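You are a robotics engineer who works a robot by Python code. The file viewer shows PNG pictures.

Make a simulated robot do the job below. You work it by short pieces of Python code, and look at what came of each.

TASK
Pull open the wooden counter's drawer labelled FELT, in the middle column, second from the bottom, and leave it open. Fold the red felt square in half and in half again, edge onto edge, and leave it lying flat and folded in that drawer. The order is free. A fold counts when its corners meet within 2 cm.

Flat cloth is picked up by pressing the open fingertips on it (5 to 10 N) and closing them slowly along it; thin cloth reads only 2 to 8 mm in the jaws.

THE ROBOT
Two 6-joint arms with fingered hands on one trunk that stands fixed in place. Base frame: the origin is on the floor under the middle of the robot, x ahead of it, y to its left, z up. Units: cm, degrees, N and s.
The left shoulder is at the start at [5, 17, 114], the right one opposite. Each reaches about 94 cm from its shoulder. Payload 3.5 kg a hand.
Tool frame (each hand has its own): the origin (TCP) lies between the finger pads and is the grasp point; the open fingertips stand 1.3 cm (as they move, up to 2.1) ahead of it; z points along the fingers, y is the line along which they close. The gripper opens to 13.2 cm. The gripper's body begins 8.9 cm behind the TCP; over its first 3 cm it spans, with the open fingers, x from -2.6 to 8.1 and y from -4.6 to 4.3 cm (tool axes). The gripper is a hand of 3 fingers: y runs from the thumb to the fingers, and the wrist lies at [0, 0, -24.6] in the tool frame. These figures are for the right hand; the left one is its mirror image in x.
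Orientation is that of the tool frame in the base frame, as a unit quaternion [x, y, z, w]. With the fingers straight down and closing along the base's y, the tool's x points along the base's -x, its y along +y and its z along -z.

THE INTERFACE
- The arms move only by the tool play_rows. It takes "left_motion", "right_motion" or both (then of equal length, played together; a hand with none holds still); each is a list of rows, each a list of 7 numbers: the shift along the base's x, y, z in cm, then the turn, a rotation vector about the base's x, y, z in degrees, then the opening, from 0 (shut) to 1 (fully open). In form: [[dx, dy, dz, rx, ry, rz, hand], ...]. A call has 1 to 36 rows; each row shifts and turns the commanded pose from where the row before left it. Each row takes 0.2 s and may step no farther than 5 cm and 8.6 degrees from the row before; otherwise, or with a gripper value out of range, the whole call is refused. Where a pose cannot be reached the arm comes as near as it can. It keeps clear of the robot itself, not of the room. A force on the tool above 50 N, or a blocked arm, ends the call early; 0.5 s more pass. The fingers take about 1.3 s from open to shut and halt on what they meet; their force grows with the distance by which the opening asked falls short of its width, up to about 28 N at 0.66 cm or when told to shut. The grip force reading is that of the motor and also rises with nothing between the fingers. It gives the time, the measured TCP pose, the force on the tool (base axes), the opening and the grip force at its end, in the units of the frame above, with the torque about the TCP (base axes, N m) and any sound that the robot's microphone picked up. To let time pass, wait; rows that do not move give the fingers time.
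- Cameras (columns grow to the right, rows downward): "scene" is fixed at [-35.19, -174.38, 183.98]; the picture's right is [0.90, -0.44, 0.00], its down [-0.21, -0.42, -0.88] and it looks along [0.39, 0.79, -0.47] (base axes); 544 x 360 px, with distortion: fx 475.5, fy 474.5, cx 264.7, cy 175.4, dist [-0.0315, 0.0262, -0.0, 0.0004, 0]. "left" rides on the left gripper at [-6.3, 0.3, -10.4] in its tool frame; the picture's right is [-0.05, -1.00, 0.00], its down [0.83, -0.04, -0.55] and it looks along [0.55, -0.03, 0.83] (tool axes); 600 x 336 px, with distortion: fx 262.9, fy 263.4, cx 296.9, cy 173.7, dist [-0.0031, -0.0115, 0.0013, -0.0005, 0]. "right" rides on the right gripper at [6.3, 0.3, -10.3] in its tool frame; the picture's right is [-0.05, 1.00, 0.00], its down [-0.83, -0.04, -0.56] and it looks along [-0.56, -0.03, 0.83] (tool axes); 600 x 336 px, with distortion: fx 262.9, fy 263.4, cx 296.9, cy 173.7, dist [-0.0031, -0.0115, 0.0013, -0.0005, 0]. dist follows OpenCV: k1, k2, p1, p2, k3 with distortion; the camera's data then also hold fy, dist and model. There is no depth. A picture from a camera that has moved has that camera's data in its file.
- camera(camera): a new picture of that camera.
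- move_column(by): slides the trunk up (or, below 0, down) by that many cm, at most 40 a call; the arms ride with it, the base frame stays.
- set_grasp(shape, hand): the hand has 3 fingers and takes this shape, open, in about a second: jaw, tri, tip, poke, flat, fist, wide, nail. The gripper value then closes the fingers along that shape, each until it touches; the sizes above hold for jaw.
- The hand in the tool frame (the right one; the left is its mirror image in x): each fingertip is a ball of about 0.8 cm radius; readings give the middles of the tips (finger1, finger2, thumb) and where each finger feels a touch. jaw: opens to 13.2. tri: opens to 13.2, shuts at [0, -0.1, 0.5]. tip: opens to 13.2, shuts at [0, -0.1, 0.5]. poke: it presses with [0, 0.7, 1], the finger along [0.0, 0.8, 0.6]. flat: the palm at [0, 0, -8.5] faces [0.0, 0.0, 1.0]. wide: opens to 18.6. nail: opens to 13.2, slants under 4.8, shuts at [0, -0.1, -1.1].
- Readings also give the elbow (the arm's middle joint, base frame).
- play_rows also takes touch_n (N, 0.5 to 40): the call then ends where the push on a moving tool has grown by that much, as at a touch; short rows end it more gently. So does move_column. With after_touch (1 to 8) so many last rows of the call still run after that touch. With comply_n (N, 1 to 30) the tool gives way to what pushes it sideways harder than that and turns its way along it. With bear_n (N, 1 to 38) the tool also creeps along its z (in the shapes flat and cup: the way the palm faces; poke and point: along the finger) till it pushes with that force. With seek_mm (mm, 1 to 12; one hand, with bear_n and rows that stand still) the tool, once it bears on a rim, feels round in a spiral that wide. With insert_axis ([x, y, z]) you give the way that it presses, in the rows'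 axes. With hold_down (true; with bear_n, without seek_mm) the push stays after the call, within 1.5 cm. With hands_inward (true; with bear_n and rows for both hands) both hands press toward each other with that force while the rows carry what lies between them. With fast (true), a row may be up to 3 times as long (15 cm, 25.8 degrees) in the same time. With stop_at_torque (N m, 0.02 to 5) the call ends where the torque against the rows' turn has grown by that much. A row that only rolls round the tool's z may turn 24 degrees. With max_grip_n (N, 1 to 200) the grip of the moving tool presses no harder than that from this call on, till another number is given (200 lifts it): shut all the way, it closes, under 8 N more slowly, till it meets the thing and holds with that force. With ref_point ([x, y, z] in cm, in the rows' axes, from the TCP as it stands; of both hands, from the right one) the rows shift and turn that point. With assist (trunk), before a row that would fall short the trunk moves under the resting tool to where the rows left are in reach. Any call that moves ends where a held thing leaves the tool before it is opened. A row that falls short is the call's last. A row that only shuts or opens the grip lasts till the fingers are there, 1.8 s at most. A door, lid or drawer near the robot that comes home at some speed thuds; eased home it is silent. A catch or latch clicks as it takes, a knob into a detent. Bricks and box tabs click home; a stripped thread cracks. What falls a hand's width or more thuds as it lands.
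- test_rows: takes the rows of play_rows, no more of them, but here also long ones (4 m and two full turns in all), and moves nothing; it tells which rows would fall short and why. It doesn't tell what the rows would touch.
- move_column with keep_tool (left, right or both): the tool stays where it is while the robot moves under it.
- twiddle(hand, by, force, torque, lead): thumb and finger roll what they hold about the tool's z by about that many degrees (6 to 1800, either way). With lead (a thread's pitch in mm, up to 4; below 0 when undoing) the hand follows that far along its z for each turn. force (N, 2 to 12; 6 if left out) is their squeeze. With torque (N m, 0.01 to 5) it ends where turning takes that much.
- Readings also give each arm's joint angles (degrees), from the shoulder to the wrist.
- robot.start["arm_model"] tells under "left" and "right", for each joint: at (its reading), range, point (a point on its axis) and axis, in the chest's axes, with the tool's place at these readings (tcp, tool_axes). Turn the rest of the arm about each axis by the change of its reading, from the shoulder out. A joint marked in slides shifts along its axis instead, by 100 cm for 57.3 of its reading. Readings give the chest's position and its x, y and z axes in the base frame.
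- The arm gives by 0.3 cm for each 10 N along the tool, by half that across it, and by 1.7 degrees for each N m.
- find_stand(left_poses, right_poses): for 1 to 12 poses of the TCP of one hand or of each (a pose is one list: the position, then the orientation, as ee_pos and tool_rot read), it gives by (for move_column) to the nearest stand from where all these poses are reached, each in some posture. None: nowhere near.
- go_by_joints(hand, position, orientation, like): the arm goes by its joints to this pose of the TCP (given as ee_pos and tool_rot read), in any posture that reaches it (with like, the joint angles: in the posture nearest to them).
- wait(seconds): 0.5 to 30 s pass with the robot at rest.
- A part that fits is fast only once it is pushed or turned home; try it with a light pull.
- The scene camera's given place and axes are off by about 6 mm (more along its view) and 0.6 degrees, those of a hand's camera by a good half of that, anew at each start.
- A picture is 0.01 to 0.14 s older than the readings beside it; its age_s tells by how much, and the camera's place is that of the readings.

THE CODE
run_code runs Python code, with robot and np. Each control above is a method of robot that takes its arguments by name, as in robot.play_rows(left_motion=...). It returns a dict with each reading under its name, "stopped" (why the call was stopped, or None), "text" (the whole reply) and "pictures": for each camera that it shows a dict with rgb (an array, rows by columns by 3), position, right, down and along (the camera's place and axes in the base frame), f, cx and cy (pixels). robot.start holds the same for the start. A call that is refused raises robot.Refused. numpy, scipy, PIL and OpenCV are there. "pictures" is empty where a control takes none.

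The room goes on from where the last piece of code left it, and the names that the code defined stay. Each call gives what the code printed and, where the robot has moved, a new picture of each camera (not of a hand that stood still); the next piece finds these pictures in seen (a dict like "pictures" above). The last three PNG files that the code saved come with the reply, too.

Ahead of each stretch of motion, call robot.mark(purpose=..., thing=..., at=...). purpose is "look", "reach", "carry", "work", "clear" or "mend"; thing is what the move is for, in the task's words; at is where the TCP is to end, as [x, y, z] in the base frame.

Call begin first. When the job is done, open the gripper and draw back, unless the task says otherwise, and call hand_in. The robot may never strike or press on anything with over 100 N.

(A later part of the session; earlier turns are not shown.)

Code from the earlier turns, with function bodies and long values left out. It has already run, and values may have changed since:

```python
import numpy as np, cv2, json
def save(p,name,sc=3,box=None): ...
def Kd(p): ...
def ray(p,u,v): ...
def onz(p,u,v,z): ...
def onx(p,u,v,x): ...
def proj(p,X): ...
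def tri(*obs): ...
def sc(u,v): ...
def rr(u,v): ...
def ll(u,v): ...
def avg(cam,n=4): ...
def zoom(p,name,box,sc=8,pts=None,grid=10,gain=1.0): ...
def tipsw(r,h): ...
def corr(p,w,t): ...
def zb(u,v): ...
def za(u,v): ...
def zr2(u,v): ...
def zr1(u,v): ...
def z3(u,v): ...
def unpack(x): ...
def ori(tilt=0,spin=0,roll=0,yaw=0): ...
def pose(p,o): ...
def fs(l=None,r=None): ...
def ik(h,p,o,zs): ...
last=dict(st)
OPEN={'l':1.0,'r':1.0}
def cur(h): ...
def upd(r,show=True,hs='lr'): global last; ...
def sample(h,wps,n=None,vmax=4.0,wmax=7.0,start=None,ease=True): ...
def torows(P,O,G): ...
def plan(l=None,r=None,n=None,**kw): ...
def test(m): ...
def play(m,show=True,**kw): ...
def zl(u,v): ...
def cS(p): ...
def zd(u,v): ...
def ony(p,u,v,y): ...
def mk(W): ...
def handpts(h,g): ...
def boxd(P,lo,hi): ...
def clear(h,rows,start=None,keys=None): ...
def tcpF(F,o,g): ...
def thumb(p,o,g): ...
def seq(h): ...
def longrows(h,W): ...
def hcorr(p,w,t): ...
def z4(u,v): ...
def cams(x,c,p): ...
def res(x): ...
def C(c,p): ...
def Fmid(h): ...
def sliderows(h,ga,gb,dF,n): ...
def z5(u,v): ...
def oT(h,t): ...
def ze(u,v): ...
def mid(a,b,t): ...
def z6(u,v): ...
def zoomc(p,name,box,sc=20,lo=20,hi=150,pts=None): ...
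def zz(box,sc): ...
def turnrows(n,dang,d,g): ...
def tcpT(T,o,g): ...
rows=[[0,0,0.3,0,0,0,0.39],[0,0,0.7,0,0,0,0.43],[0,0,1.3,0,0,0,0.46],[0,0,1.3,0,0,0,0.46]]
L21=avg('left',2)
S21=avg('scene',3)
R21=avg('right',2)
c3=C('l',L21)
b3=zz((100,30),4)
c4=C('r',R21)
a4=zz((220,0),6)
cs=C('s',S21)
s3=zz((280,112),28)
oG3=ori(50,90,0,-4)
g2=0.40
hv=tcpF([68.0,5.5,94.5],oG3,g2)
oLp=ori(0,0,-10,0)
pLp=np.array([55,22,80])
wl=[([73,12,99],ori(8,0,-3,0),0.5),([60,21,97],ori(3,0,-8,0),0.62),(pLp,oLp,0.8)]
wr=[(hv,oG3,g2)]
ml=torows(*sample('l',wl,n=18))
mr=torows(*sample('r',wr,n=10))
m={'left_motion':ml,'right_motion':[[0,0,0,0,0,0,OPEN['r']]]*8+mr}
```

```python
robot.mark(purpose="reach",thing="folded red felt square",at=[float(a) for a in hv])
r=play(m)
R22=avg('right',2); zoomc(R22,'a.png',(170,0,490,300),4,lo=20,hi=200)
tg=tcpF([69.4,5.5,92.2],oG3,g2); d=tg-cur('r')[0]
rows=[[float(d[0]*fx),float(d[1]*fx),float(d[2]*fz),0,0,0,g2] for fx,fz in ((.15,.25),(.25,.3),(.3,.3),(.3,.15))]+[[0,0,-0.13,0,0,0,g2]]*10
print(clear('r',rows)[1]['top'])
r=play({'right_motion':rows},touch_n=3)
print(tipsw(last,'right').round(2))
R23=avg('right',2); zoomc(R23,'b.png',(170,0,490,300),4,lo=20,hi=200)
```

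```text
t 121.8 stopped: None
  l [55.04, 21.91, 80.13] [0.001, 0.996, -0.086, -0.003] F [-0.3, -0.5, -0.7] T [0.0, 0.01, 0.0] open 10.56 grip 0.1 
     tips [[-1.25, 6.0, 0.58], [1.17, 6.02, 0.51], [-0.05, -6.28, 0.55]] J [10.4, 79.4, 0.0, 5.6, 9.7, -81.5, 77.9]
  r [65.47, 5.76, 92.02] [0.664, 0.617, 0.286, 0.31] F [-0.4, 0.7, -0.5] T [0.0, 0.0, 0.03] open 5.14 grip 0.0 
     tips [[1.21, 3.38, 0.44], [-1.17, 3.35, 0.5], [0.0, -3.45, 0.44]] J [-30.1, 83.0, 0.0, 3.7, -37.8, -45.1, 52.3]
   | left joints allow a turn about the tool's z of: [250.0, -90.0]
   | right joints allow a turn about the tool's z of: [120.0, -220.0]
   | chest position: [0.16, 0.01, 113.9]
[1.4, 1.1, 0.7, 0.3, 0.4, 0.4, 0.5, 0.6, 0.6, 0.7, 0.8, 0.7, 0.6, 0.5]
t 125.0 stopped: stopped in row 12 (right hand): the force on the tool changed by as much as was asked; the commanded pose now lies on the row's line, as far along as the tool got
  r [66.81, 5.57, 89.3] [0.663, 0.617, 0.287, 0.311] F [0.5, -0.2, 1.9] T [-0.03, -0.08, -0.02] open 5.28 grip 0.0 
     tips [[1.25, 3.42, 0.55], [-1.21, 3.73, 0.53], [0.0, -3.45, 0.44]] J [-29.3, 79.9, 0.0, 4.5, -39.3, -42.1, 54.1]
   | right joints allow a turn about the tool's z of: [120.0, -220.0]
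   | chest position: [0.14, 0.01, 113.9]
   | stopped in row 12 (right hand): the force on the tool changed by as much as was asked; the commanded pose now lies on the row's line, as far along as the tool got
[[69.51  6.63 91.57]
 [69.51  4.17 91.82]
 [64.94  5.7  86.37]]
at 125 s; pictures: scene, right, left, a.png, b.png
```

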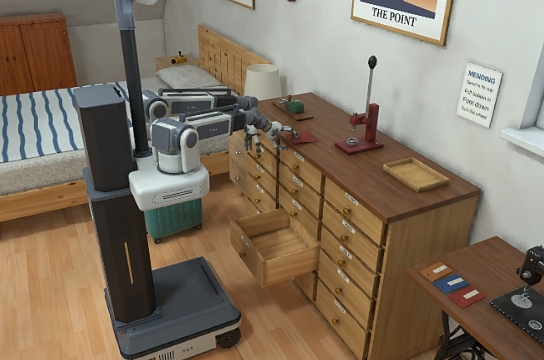

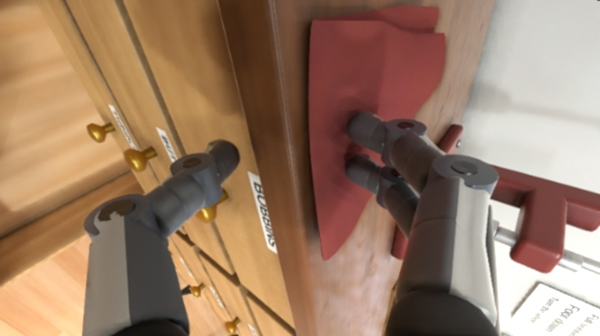

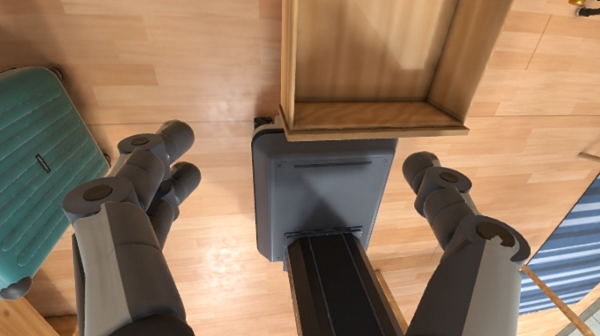

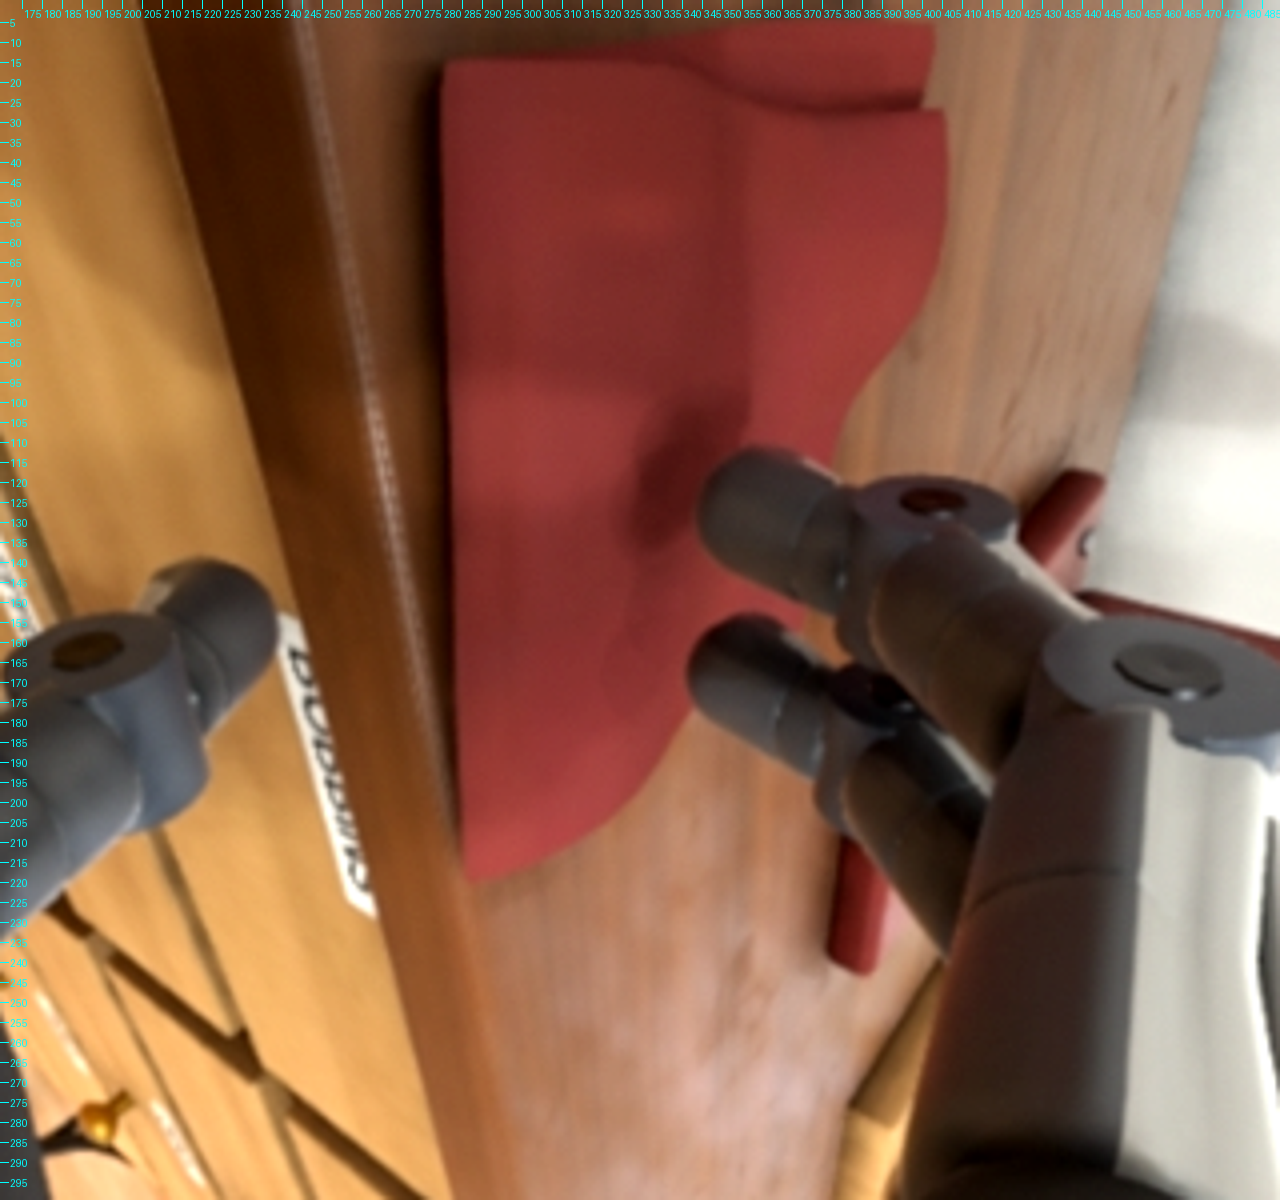

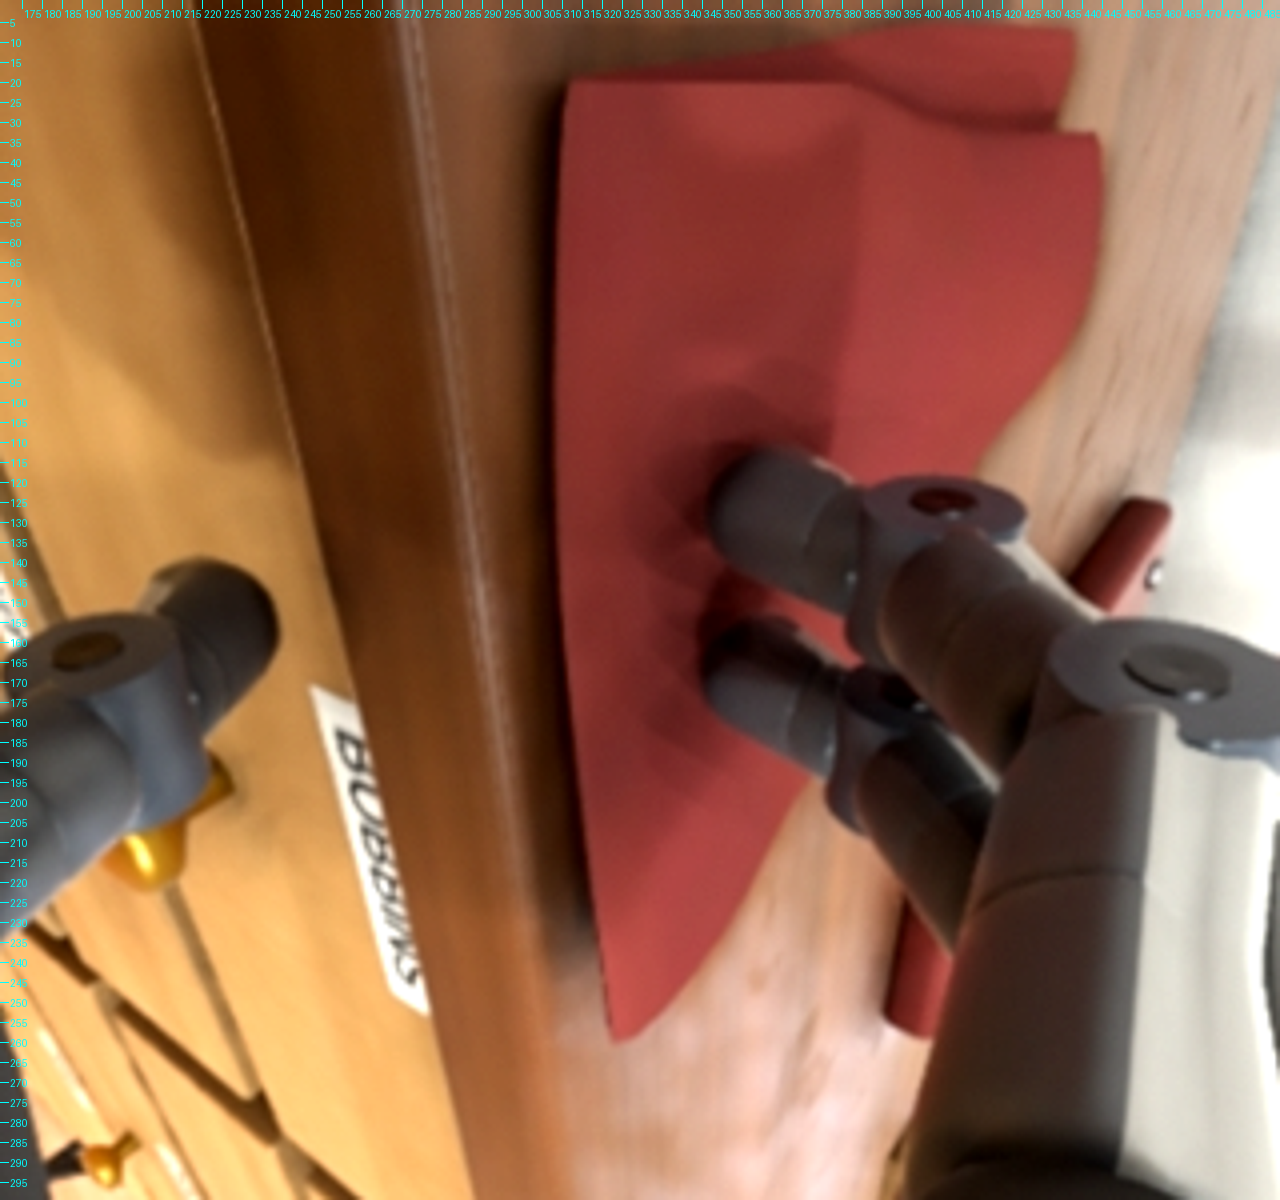

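```python
robot.mark(purpose="reach",thing="folded red felt square",at=[65.0,5.7,91.2])
rows=[[0,0,-0.12,0,0,0,g2]]+sliderows('r',g2,0.135,[-2.3,0,-0.08],9)
r=play({'right_motion':rows})
print(tipsw(last,'right').round(2))
R24=avg('right',1); zoomc(R24,'a.png',(170,0,490,300),4,lo=20,hi=200)
```

```text
t 127.5 stopped: None
  r [65.68, 5.48, 90.4] [0.663, 0.618, 0.287, 0.31] F [0.5, -0.2, -0.1] T [0.0, -0.02, 0.0] open 1.99 grip 1.4 
     tips [[1.22, 1.71, 0.46], [-1.24, 1.82, 0.47], [0.01, -1.65, 0.37]] J [-29.8, 81.0, 0.0, 3.8, -38.8, -43.3, 53.6]
   | right joints allow a turn about the tool's z of: [120.0, -220.0]
   | chest position: [0.16, 0.01, 113.9]
[[67.22  6.6  91.41]
 [67.12  4.14 91.49]
 [64.9   5.54 88.9 ]]
at 128 s; pictures: scene, right, a.png
```

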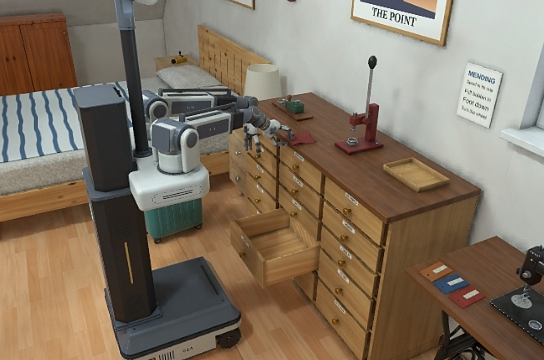

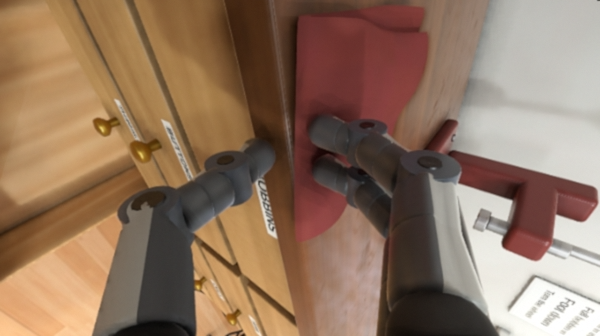

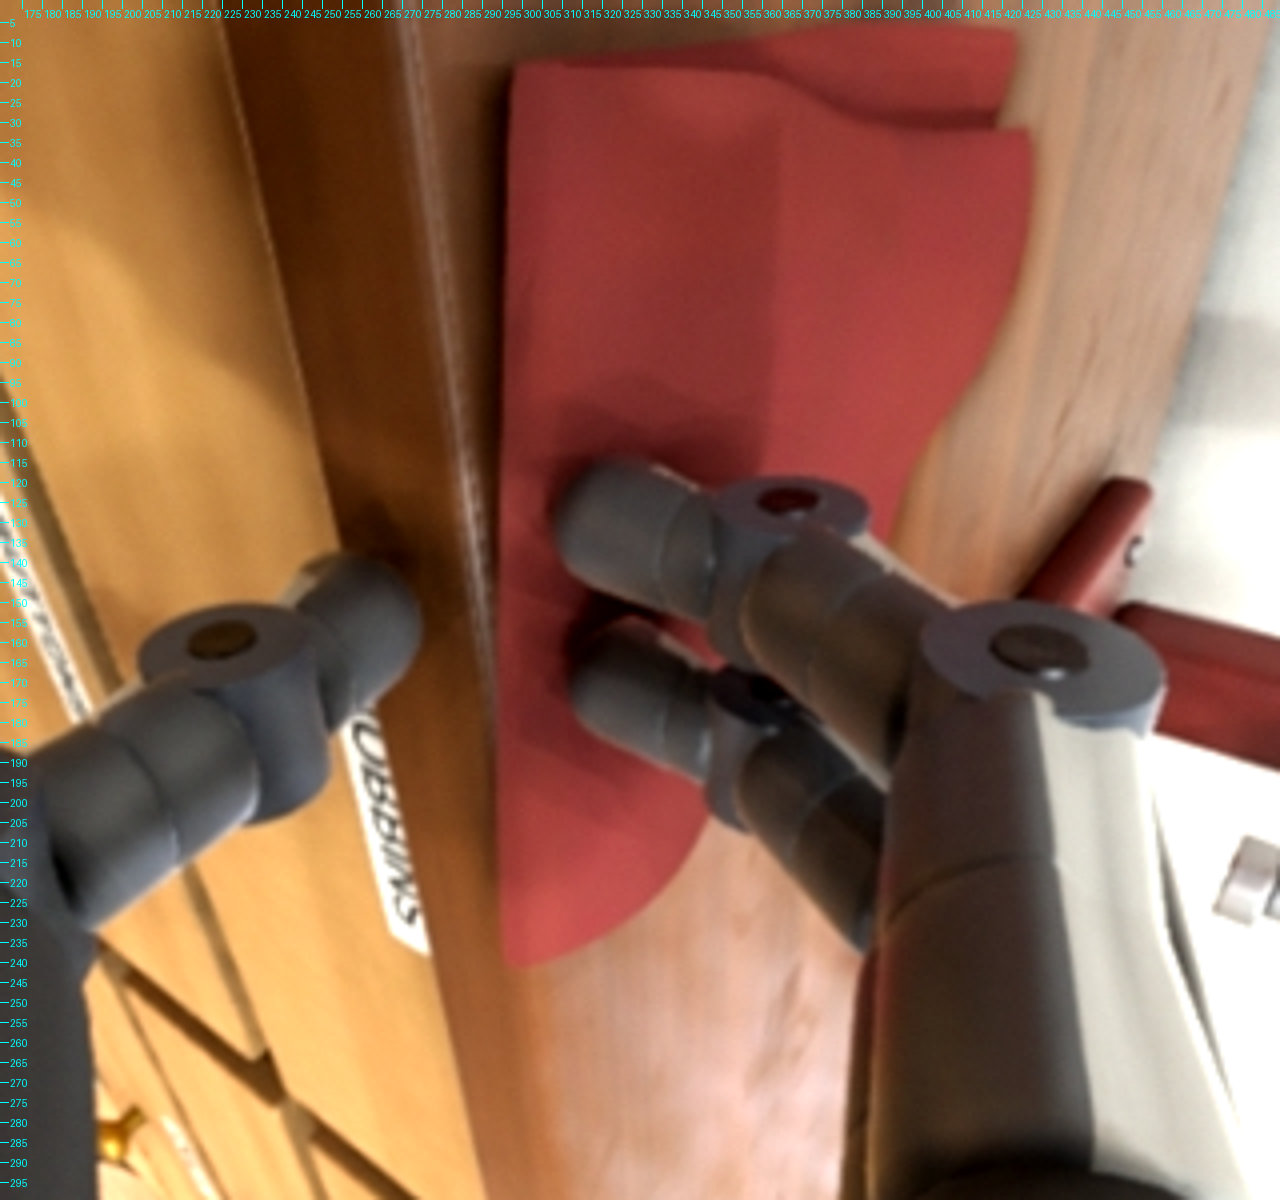

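```python
robot.mark(purpose="mend",thing="folded red felt square",at=[66.7,5.6,89.0])
rows=[[0,0,0.5,0,0,0,0.16],[0,0,0.6,0,0,0,0.19]]
rows[0][:3]=[float(x) for x in np.array([0,0,.5])-oG3.apply([0,6.62*0.025,0])]; rows[1][:3]=[float(x) for x in np.array([0.2,0,.6])-oG3.apply([0,6.62*0.03,0])]
rows+=sliderows('r',0.19,g2,[2.0,0.1,-0.2],4)+[[0,0,-0.3,0,0,0,g2]]+[[0,0,-0.13,0,0,0,g2]]*8
print(clear('r',rows)[1]['top'])
r=play({'right_motion':rows},touch_n=7)
print(tipsw(last,'right').round(2))
```

```text
[0.5, 0.5, 0.5, 0.4, 0.4, 0.4, 0.5, 0.5, 0.6, 0.7, 0.8, 0.9, 0.7, 0.6, 0.5]
t 131.3 stopped: stopped in row 15 (right hand): the force on the tool changed by as much as was asked; the commanded pose now lies on the row's line, as far along as the tool got
  r [66.62, 5.88, 89.15] [0.662, 0.616, 0.291, 0.314] F [0.5, -0.4, 5.0] T [-0.03, -0.09, 0.02] open 5.31 grip 0.1 
     tips [[1.21, 3.52, 0.53], [-1.17, 3.52, 0.45], [0.0, -3.55, 0.44]] J [-29.6, 79.4, 0.0, 4.5, -40.5, -41.6, 55.5]
   | right joints allow a turn about the tool's z of: [110.0, -220.0]
   | chest position: [0.02, 0.09, 113.87]
   | stopped in row 15 (right hand): the force on the tool changed by as much as was asked; the commanded pose now lies on the row's line, as far along as the tool got
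[[69.34  6.9  91.53]
 [69.11  4.53 91.59]
 [64.72  6.01 86.13]]
at 131 s; pictures: scene, right
```

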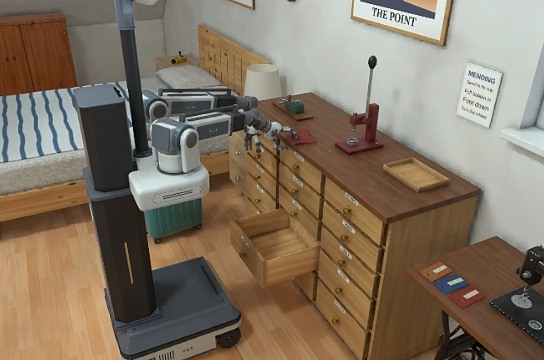

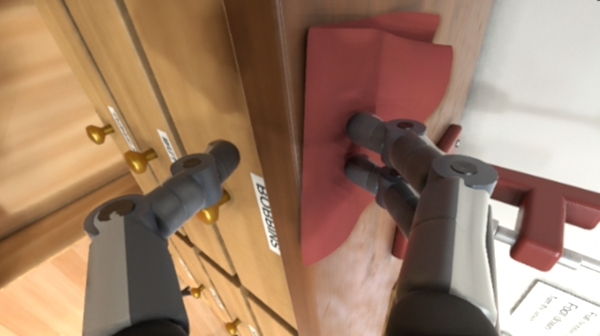

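```python
robot.mark(purpose="reach",thing="folded red felt square",at=[65.0,5.9,91.2])
rows=sliderows('r',g2,0.37,[-0.2,0,-0.15],1)+sliderows('r',0.37,0.135,[-1.85,0,-0.12],9)
r=play({'right_motion':rows})
print(tipsw(last,'right').round(2))
R24=avg('right',1); zoomc(R24,'a.png',(170,0,490,300),4,lo=20,hi=200)
```

```text
t 133.8 stopped: None
  r [65.68, 5.63, 90.15] [0.663, 0.616, 0.29, 0.311] F [1.5, -1.6, 3.8] T [0.0, -0.11, 0.0] open 2.16 grip 0.0 
     tips [[1.2, 2.22, 0.53], [-1.26, 2.25, 0.58], [-0.06, -1.81, 0.46]] J [-29.8, 80.5, 0.0, 3.9, -39.4, -42.7, 54.5]
   | right joints allow a turn about the tool's z of: [110.0, -220.0]
   | chest position: [0.04, 0.09, 113.87]
[[67.59  6.69 91.52]
 [67.47  4.23 91.51]
 [64.88  5.63 88.46]]
at 134 s; pictures: scene, right, a.png
```

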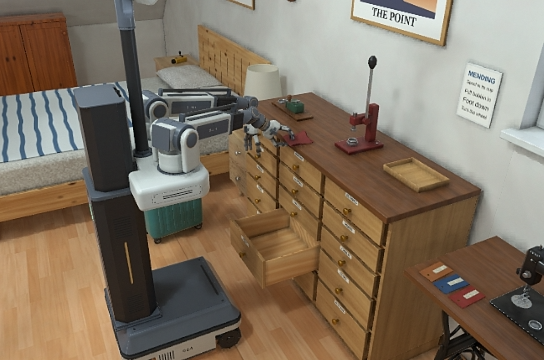

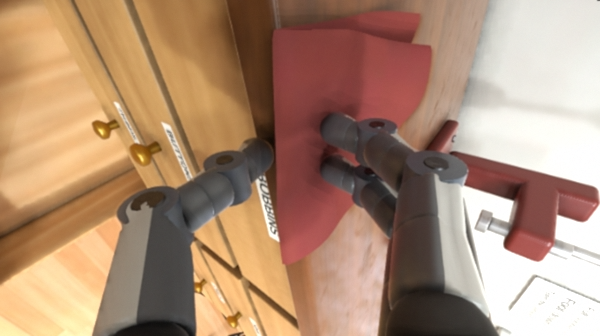

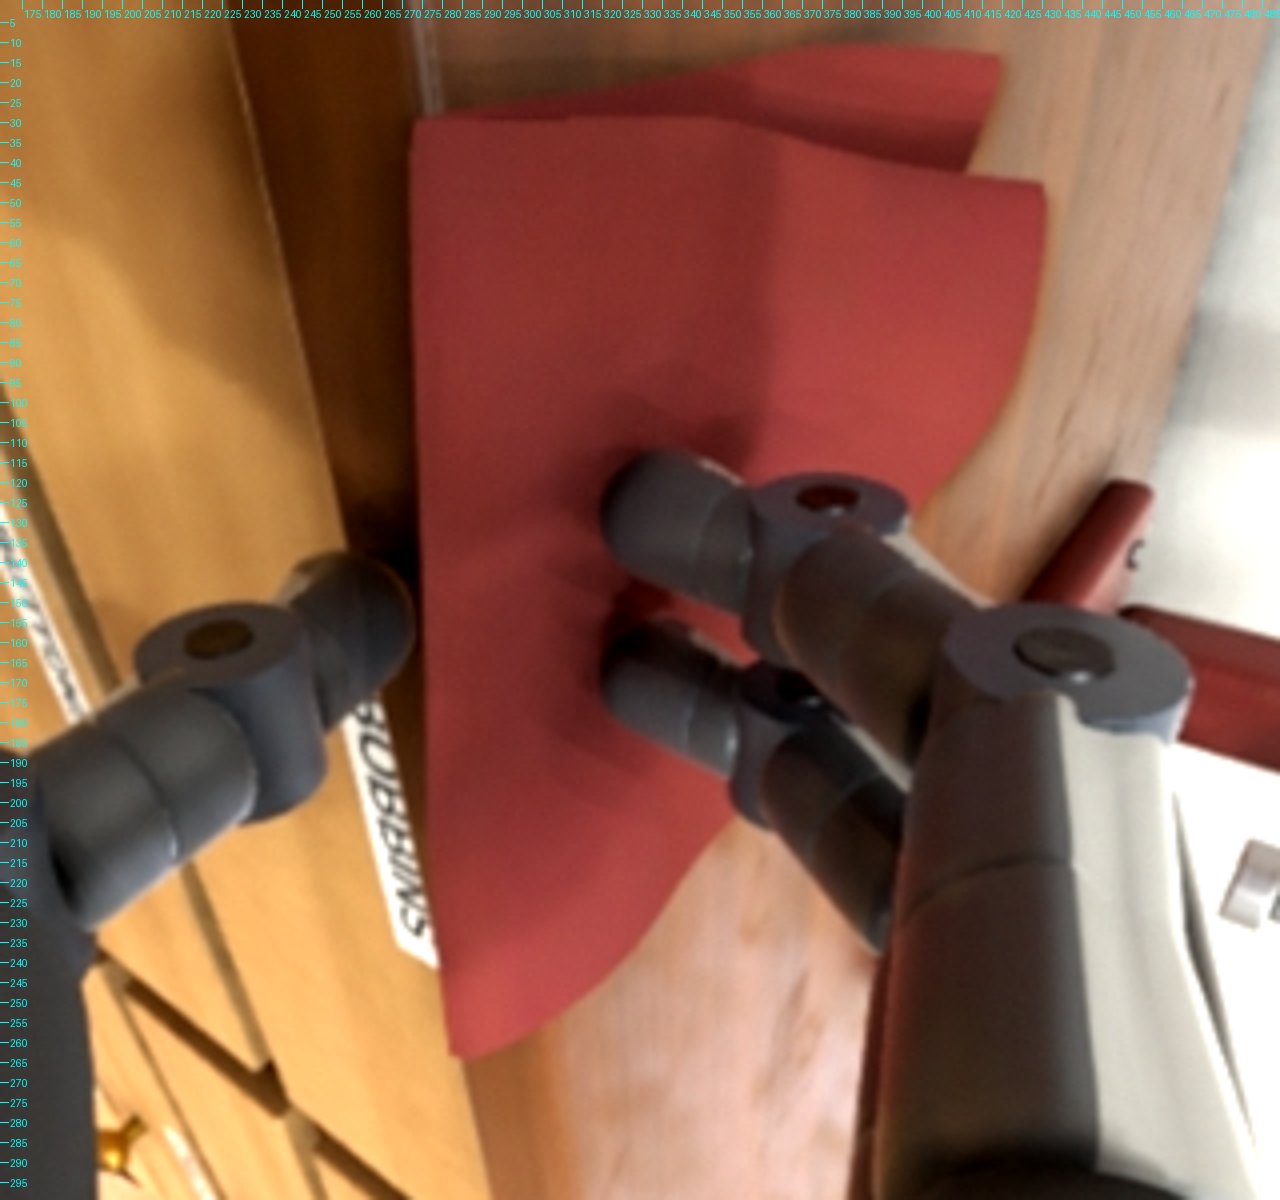

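```python
rows=sliderows('r',0.135,0.06,[-1.05,0,0.05],3)+sliderows('r',0.06,0,[-0.2,0,0.3],2)+[[0,0,0,0,0,0,0]]*3
r=play({'right_motion':rows},max_grip_n=10)
print(tipsw(last,'right').round(2))
R25=avg('right',1); zoomc(R25,'a.png',(170,0,490,300),4,lo=20,hi=200)
```

```text
t 135.9 stopped: None
  r [64.99, 5.48, 91.15] [0.663, 0.616, 0.29, 0.311] F [1.3, 0.3, 3.1] T [0.05, -0.12, 0.01] open 0.03 grip 10.2 
     tips [[1.21, 1.39, 0.71], [-1.21, 1.24, 0.7], [0.08, -0.88, 0.49]] J [-30.2, 81.5, 0.0, 3.4, -39.0, -43.7, 54.0]
   | right joints allow a turn about the tool's z of: [120.0, -220.0]
   | chest position: [0.05, 0.1, 113.87]
[[66.51  6.58 91.77]
 [66.23  4.18 91.66]
 [64.81  5.57 90.16]]
at 136 s; pictures: scene, right, a.png
```

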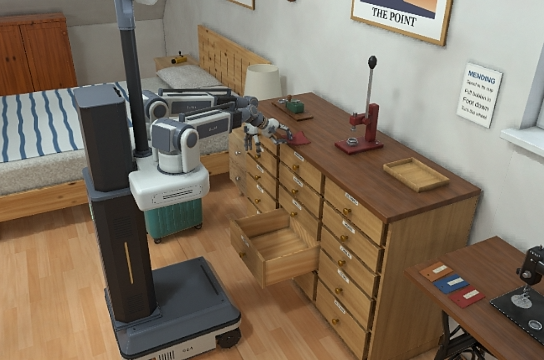

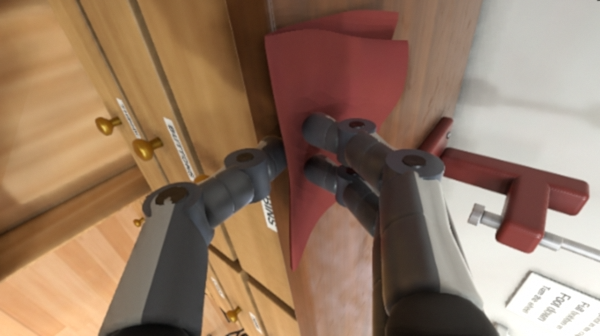

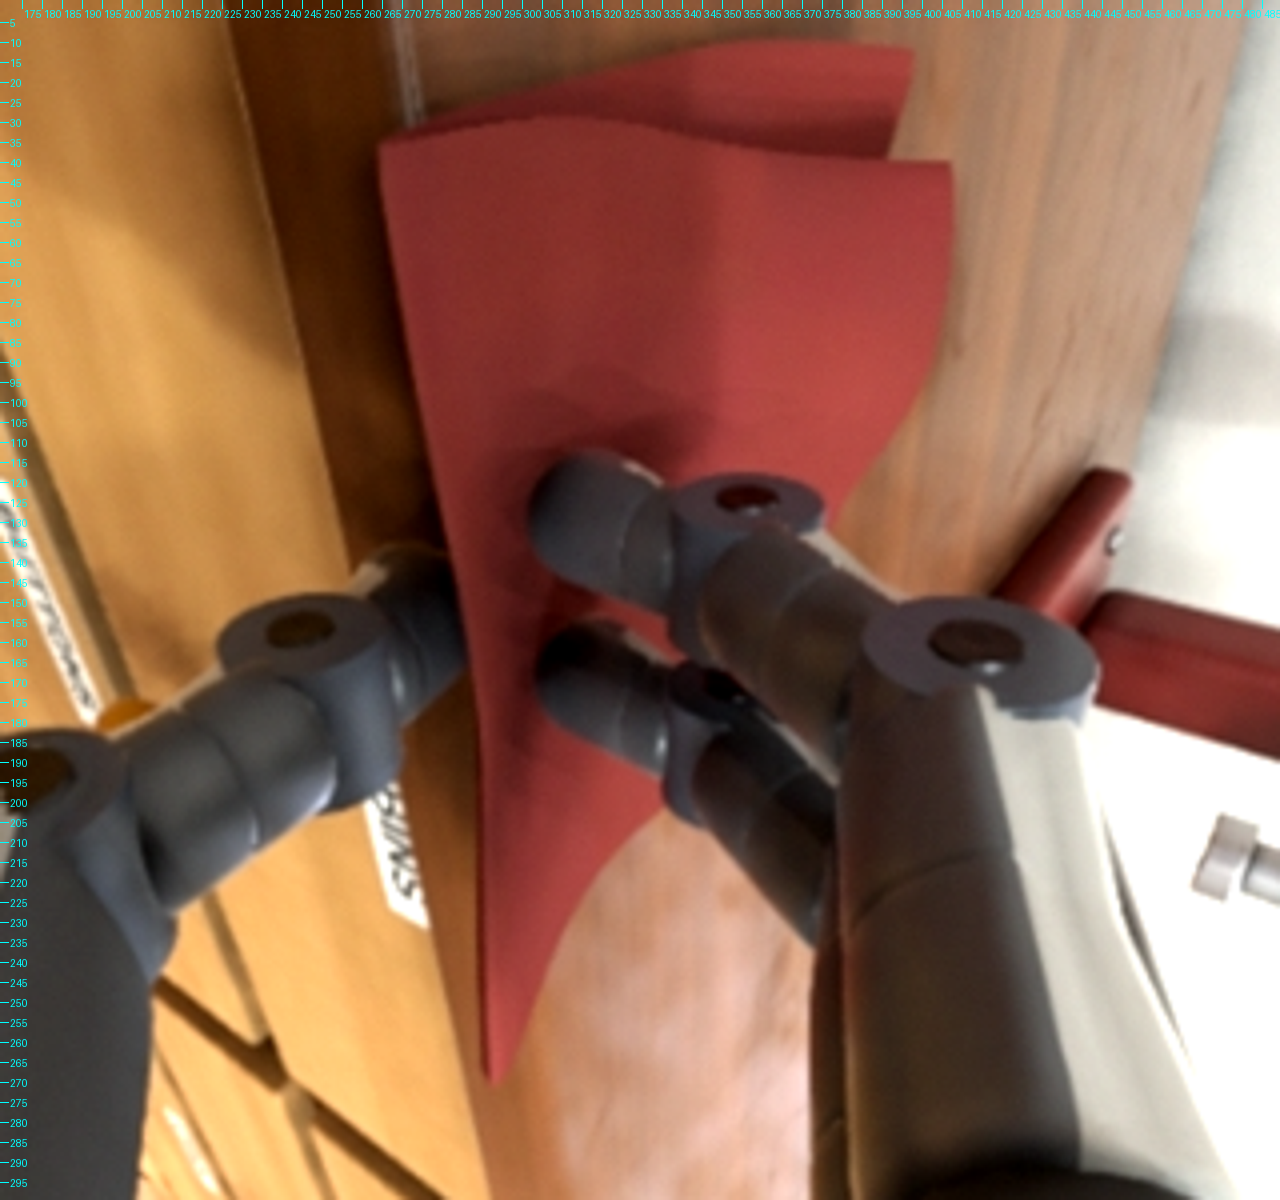

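```python
robot.mark(purpose="carry",thing="folded red felt square",at=[53,-2,34])
m=plan(r=[([64.3,5.5,94.5],ori(50,90,0,-3),0),([62,5,99.5],ori(48,90,0,2),0)],vmax=1.4)
test(m); r=play(m)
R26=avg('right',1);S26=avg('scene',2); zoomc(R26,'a.png',(170,0,490,300),4,lo=20,hi=200); zoomc(S26,'c.png',(265,105,320,150),22,lo=10,hi=150)
```

```text
right_motion 9 max step 1.17 1.13
every row is in reach
right fingertips at the last pose, as now bent (base frame): [[63.4, 6.3, 100.0], [63.5, 3.9, 99.9], [61.8, 5.1, 98.4]]
t 138.1 stopped: None
  r [61.93, 5.13, 99.56] [0.635, 0.658, 0.293, 0.28] F [0.1, -0.9, -0.6] T [-0.01, -0.01, 0.02] open 0.03 grip 10.7 
     tips [[1.18, 1.36, 0.65], [-1.21, 1.24, 0.7], [-0.02, -0.77, 0.43]] J [-28.9, 92.8, 0.0, 1.3, -25.4, -51.1, 35.4]
   | right joints allow a turn about the tool's z of: [130.0, -200.0]
   | chest position: [0.05, 0.09, 113.87]
at 139 s; pictures: scene, right, a.png, c.png
```

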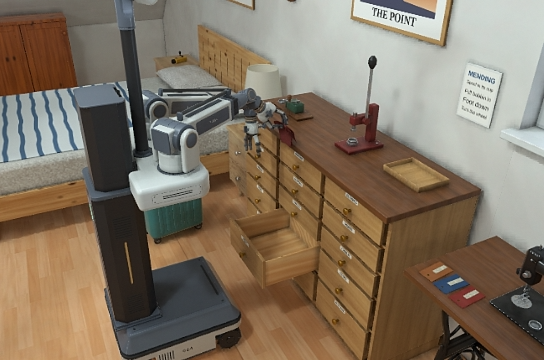

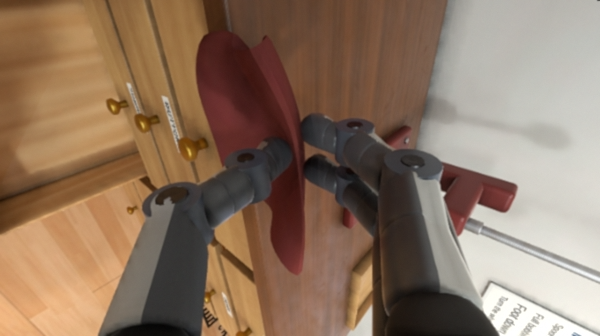

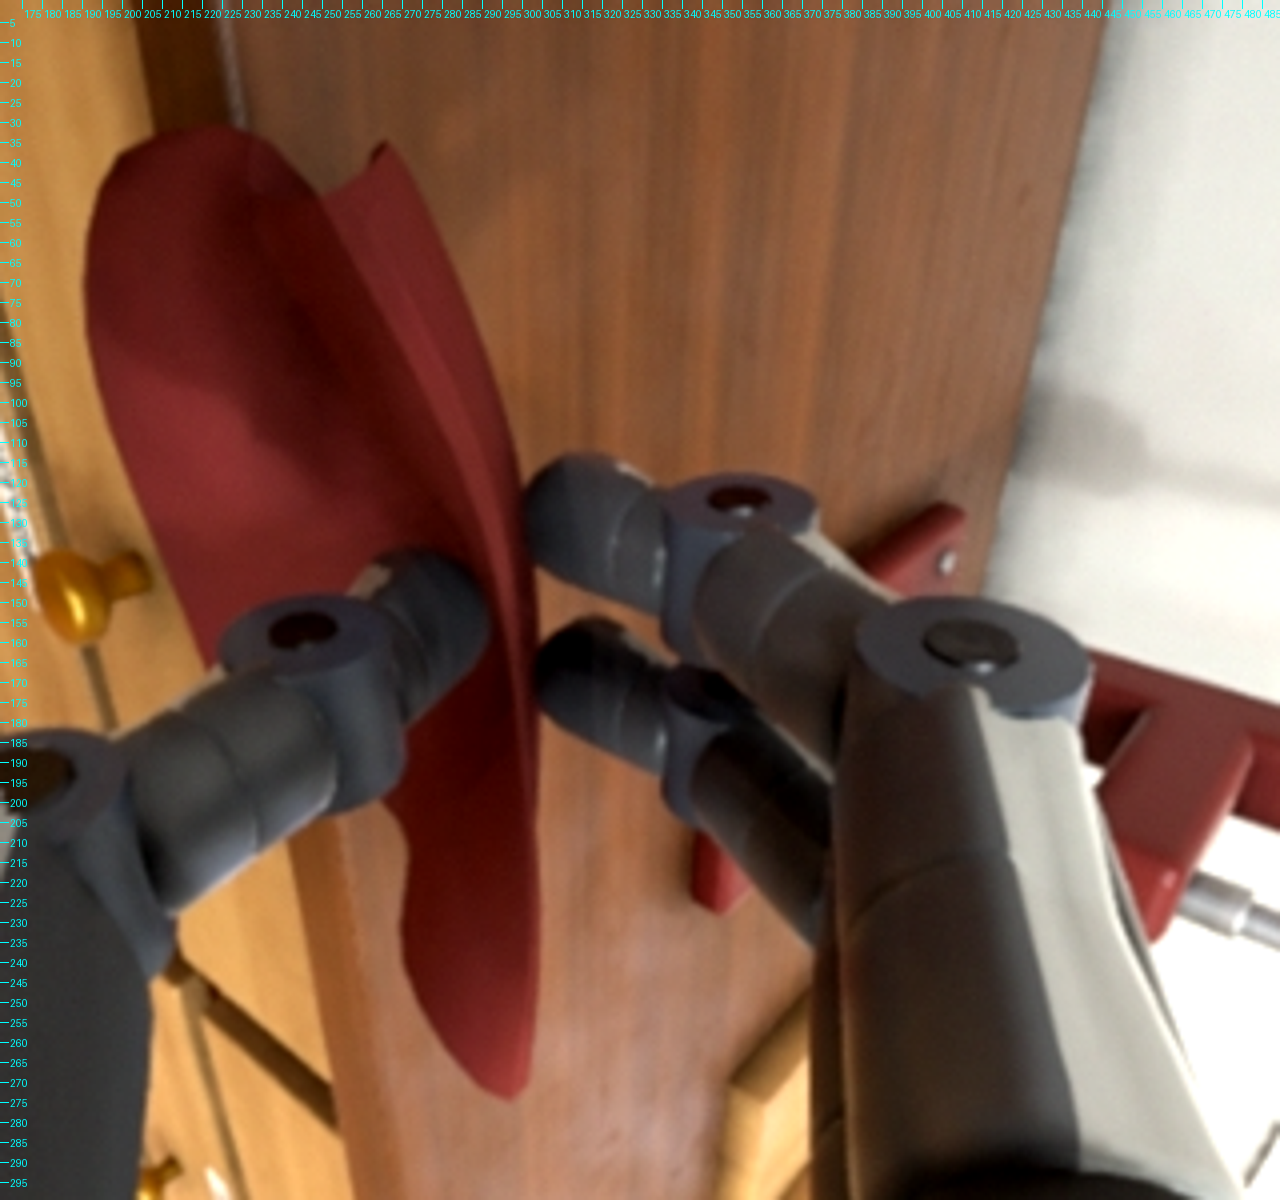

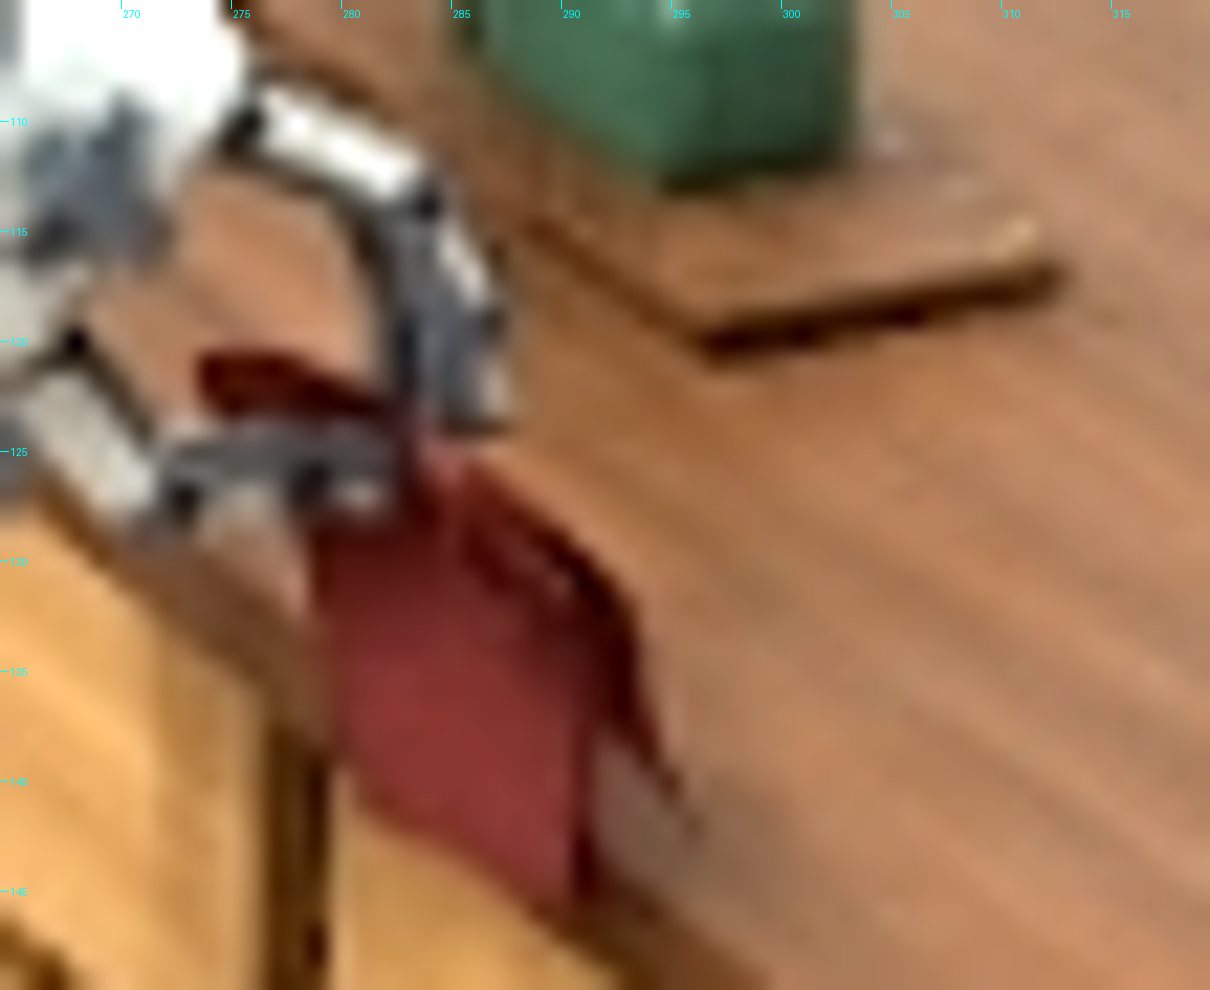

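```python
oD=ori(40,90,0,90)
m=plan(r=[([57,3,99],ori(40,90,0,18),0),([53.5,3,85],ori(40,90,0,58),0),([53,5,66],oD,0)],vmax=3.2,wmax=6)
test(m); print(clear('r',m['right_motion'])[0])
print(ik('r',[53,8,41],oD,94),ik('r',[53,-1.5,33.5],oD,94),ik('r',[53,-5,34],ori(28,90,0,90),94))
t=robot.test_rows(**m)['text']; assert t.startswith('every')
r=play(m)
if r['stopped'] is None: r=upd(robot.move_column(by=-20))
L27=avg('left',1);R27=avg('right',1);S27=avg('scene',2); zoomc(S27,'c.png',(215,165,335,295),9,lo=10,hi=190); zoomc(L27,'a.png',(250,0,600,200),4,lo=10,hi=200)
```

```text
right_motion 21 max step 2.89 5.21
right hand would fall short: row 3, 4, 5, 6, 7, 8, 9, 10, 11, 12 (row 3: joint 3 at its end (1 is at the shoulder); short by 0.7 cm and 2.0 degrees; another posture of the arm reaches the last pose; with assist the robot looks for a place from which the rows are in reach)
right fingertips at the last pose, as now bent (base frame): [[51.9, 6.4, 66.1], [54.3, 6.4, 66.1], [53.1, 4.6, 65.0]]
{}
{'L': np.float64(59.6), 'el': np.float64(-34.9), 'yaw': np.float64(10.8), 'bend': np.float64(57.5)} {'L': np.float64(63.5), 'el': np.float64(-40.9), 'yaw': np.float64(-0.5), 'bend': np.float64(60.1)} {'L': np.float64(61.4), 'el': np.float64(-38.6), 'yaw': np.float64(0.5), 'bend': np.float64(56.4)}
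Traceback (most recent call last):
  File "code68", line 6, in <module>
    t=robot.test_rows(**m)['text']; assert t.startswith('every')
                                           ~~~~~~~~~~~~^^^^^^^^^
AssertionError
at 139 s; pictures: scene
```

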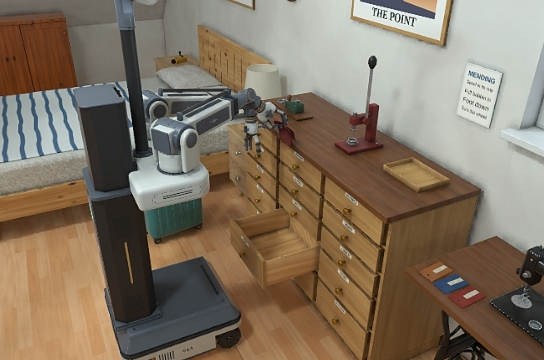

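```python
m=plan(r=[([58.8,4,99],ori(30,90,0,20),0),([55.3,3.5,88],ori(28,90,0,60),0),([53,5,66],oD,0)],vmax=3.2,wmax=6)
test(m); print(clear('r',m['right_motion'])[0])
t=robot.test_rows(**m)['text']; assert t.startswith('every')
r=play(m)
if r['stopped'] is None: r=upd(robot.move_column(by=-20))
L27=avg('left',1);R27=avg('right',1);S27=avg('scene',2); zoomc(S27,'c.png',(215,165,335,295),9,lo=10,hi=190); zoomc(L27,'a.png',(250,0,600,200),4,lo=10,hi=200)
```

```text
right_motion 24 max step 3.05 5.2
every row is in reach
right fingertips at the last pose, as now bent (base frame): [[51.9, 6.4, 66.1], [54.3, 6.4, 66.1], [53.1, 4.6, 65.0]]
{}
t 144.4 stopped: None
  r [53.17, 4.9, 65.8] [0.001, 0.939, 0.343, 0.001] F [0.4, 0.1, -0.2] T [0.01, 0.0, -0.02] open 0.1 grip 9.9 
     tips [[1.18, 1.26, 0.54], [-1.21, 1.24, 0.7], [-0.04, -0.67, 0.38]] J [-7.2, 58.9, 0.0, 8.3, 46.1, -62.2, -106.3]
   | right joints allow a turn about the tool's z of: [280.0, -60.0]
   | chest position: [0.06, 0.08, 113.87]
t 147.8 stopped: None
  l [54.92, 22.05, 60.17] [0.001, 0.996, -0.086, -0.003] F [-1.0, 0.0, 0.4] T [-0.03, -0.02, 0.0] open 10.53 grip 0.1 
     tips [[-1.25, 6.0, 0.58], [1.17, 6.02, 0.51], [-0.05, -6.28, 0.55]] J [10.4, 79.2, 0.0, 5.6, 9.7, -81.4, 77.9]
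  r [53.12, 4.91, 45.93] [0.001, 0.94, 0.342, 0.0] F [-0.1, -0.1, -0.4] T [0.0, 0.01, -0.07] open 0.1 grip 10.4 
     tips [[1.18, 1.26, 0.54], [-1.21, 1.24, 0.7], [-0.04, -0.67, 0.38]] J [-7.2, 58.8, 0.0, 8.4, 46.1, -62.1, -106.4]
   | chest position: [0.18, -0.01, 94.15]
at 148 s; pictures: scene, right, left, c.png, a.png
```

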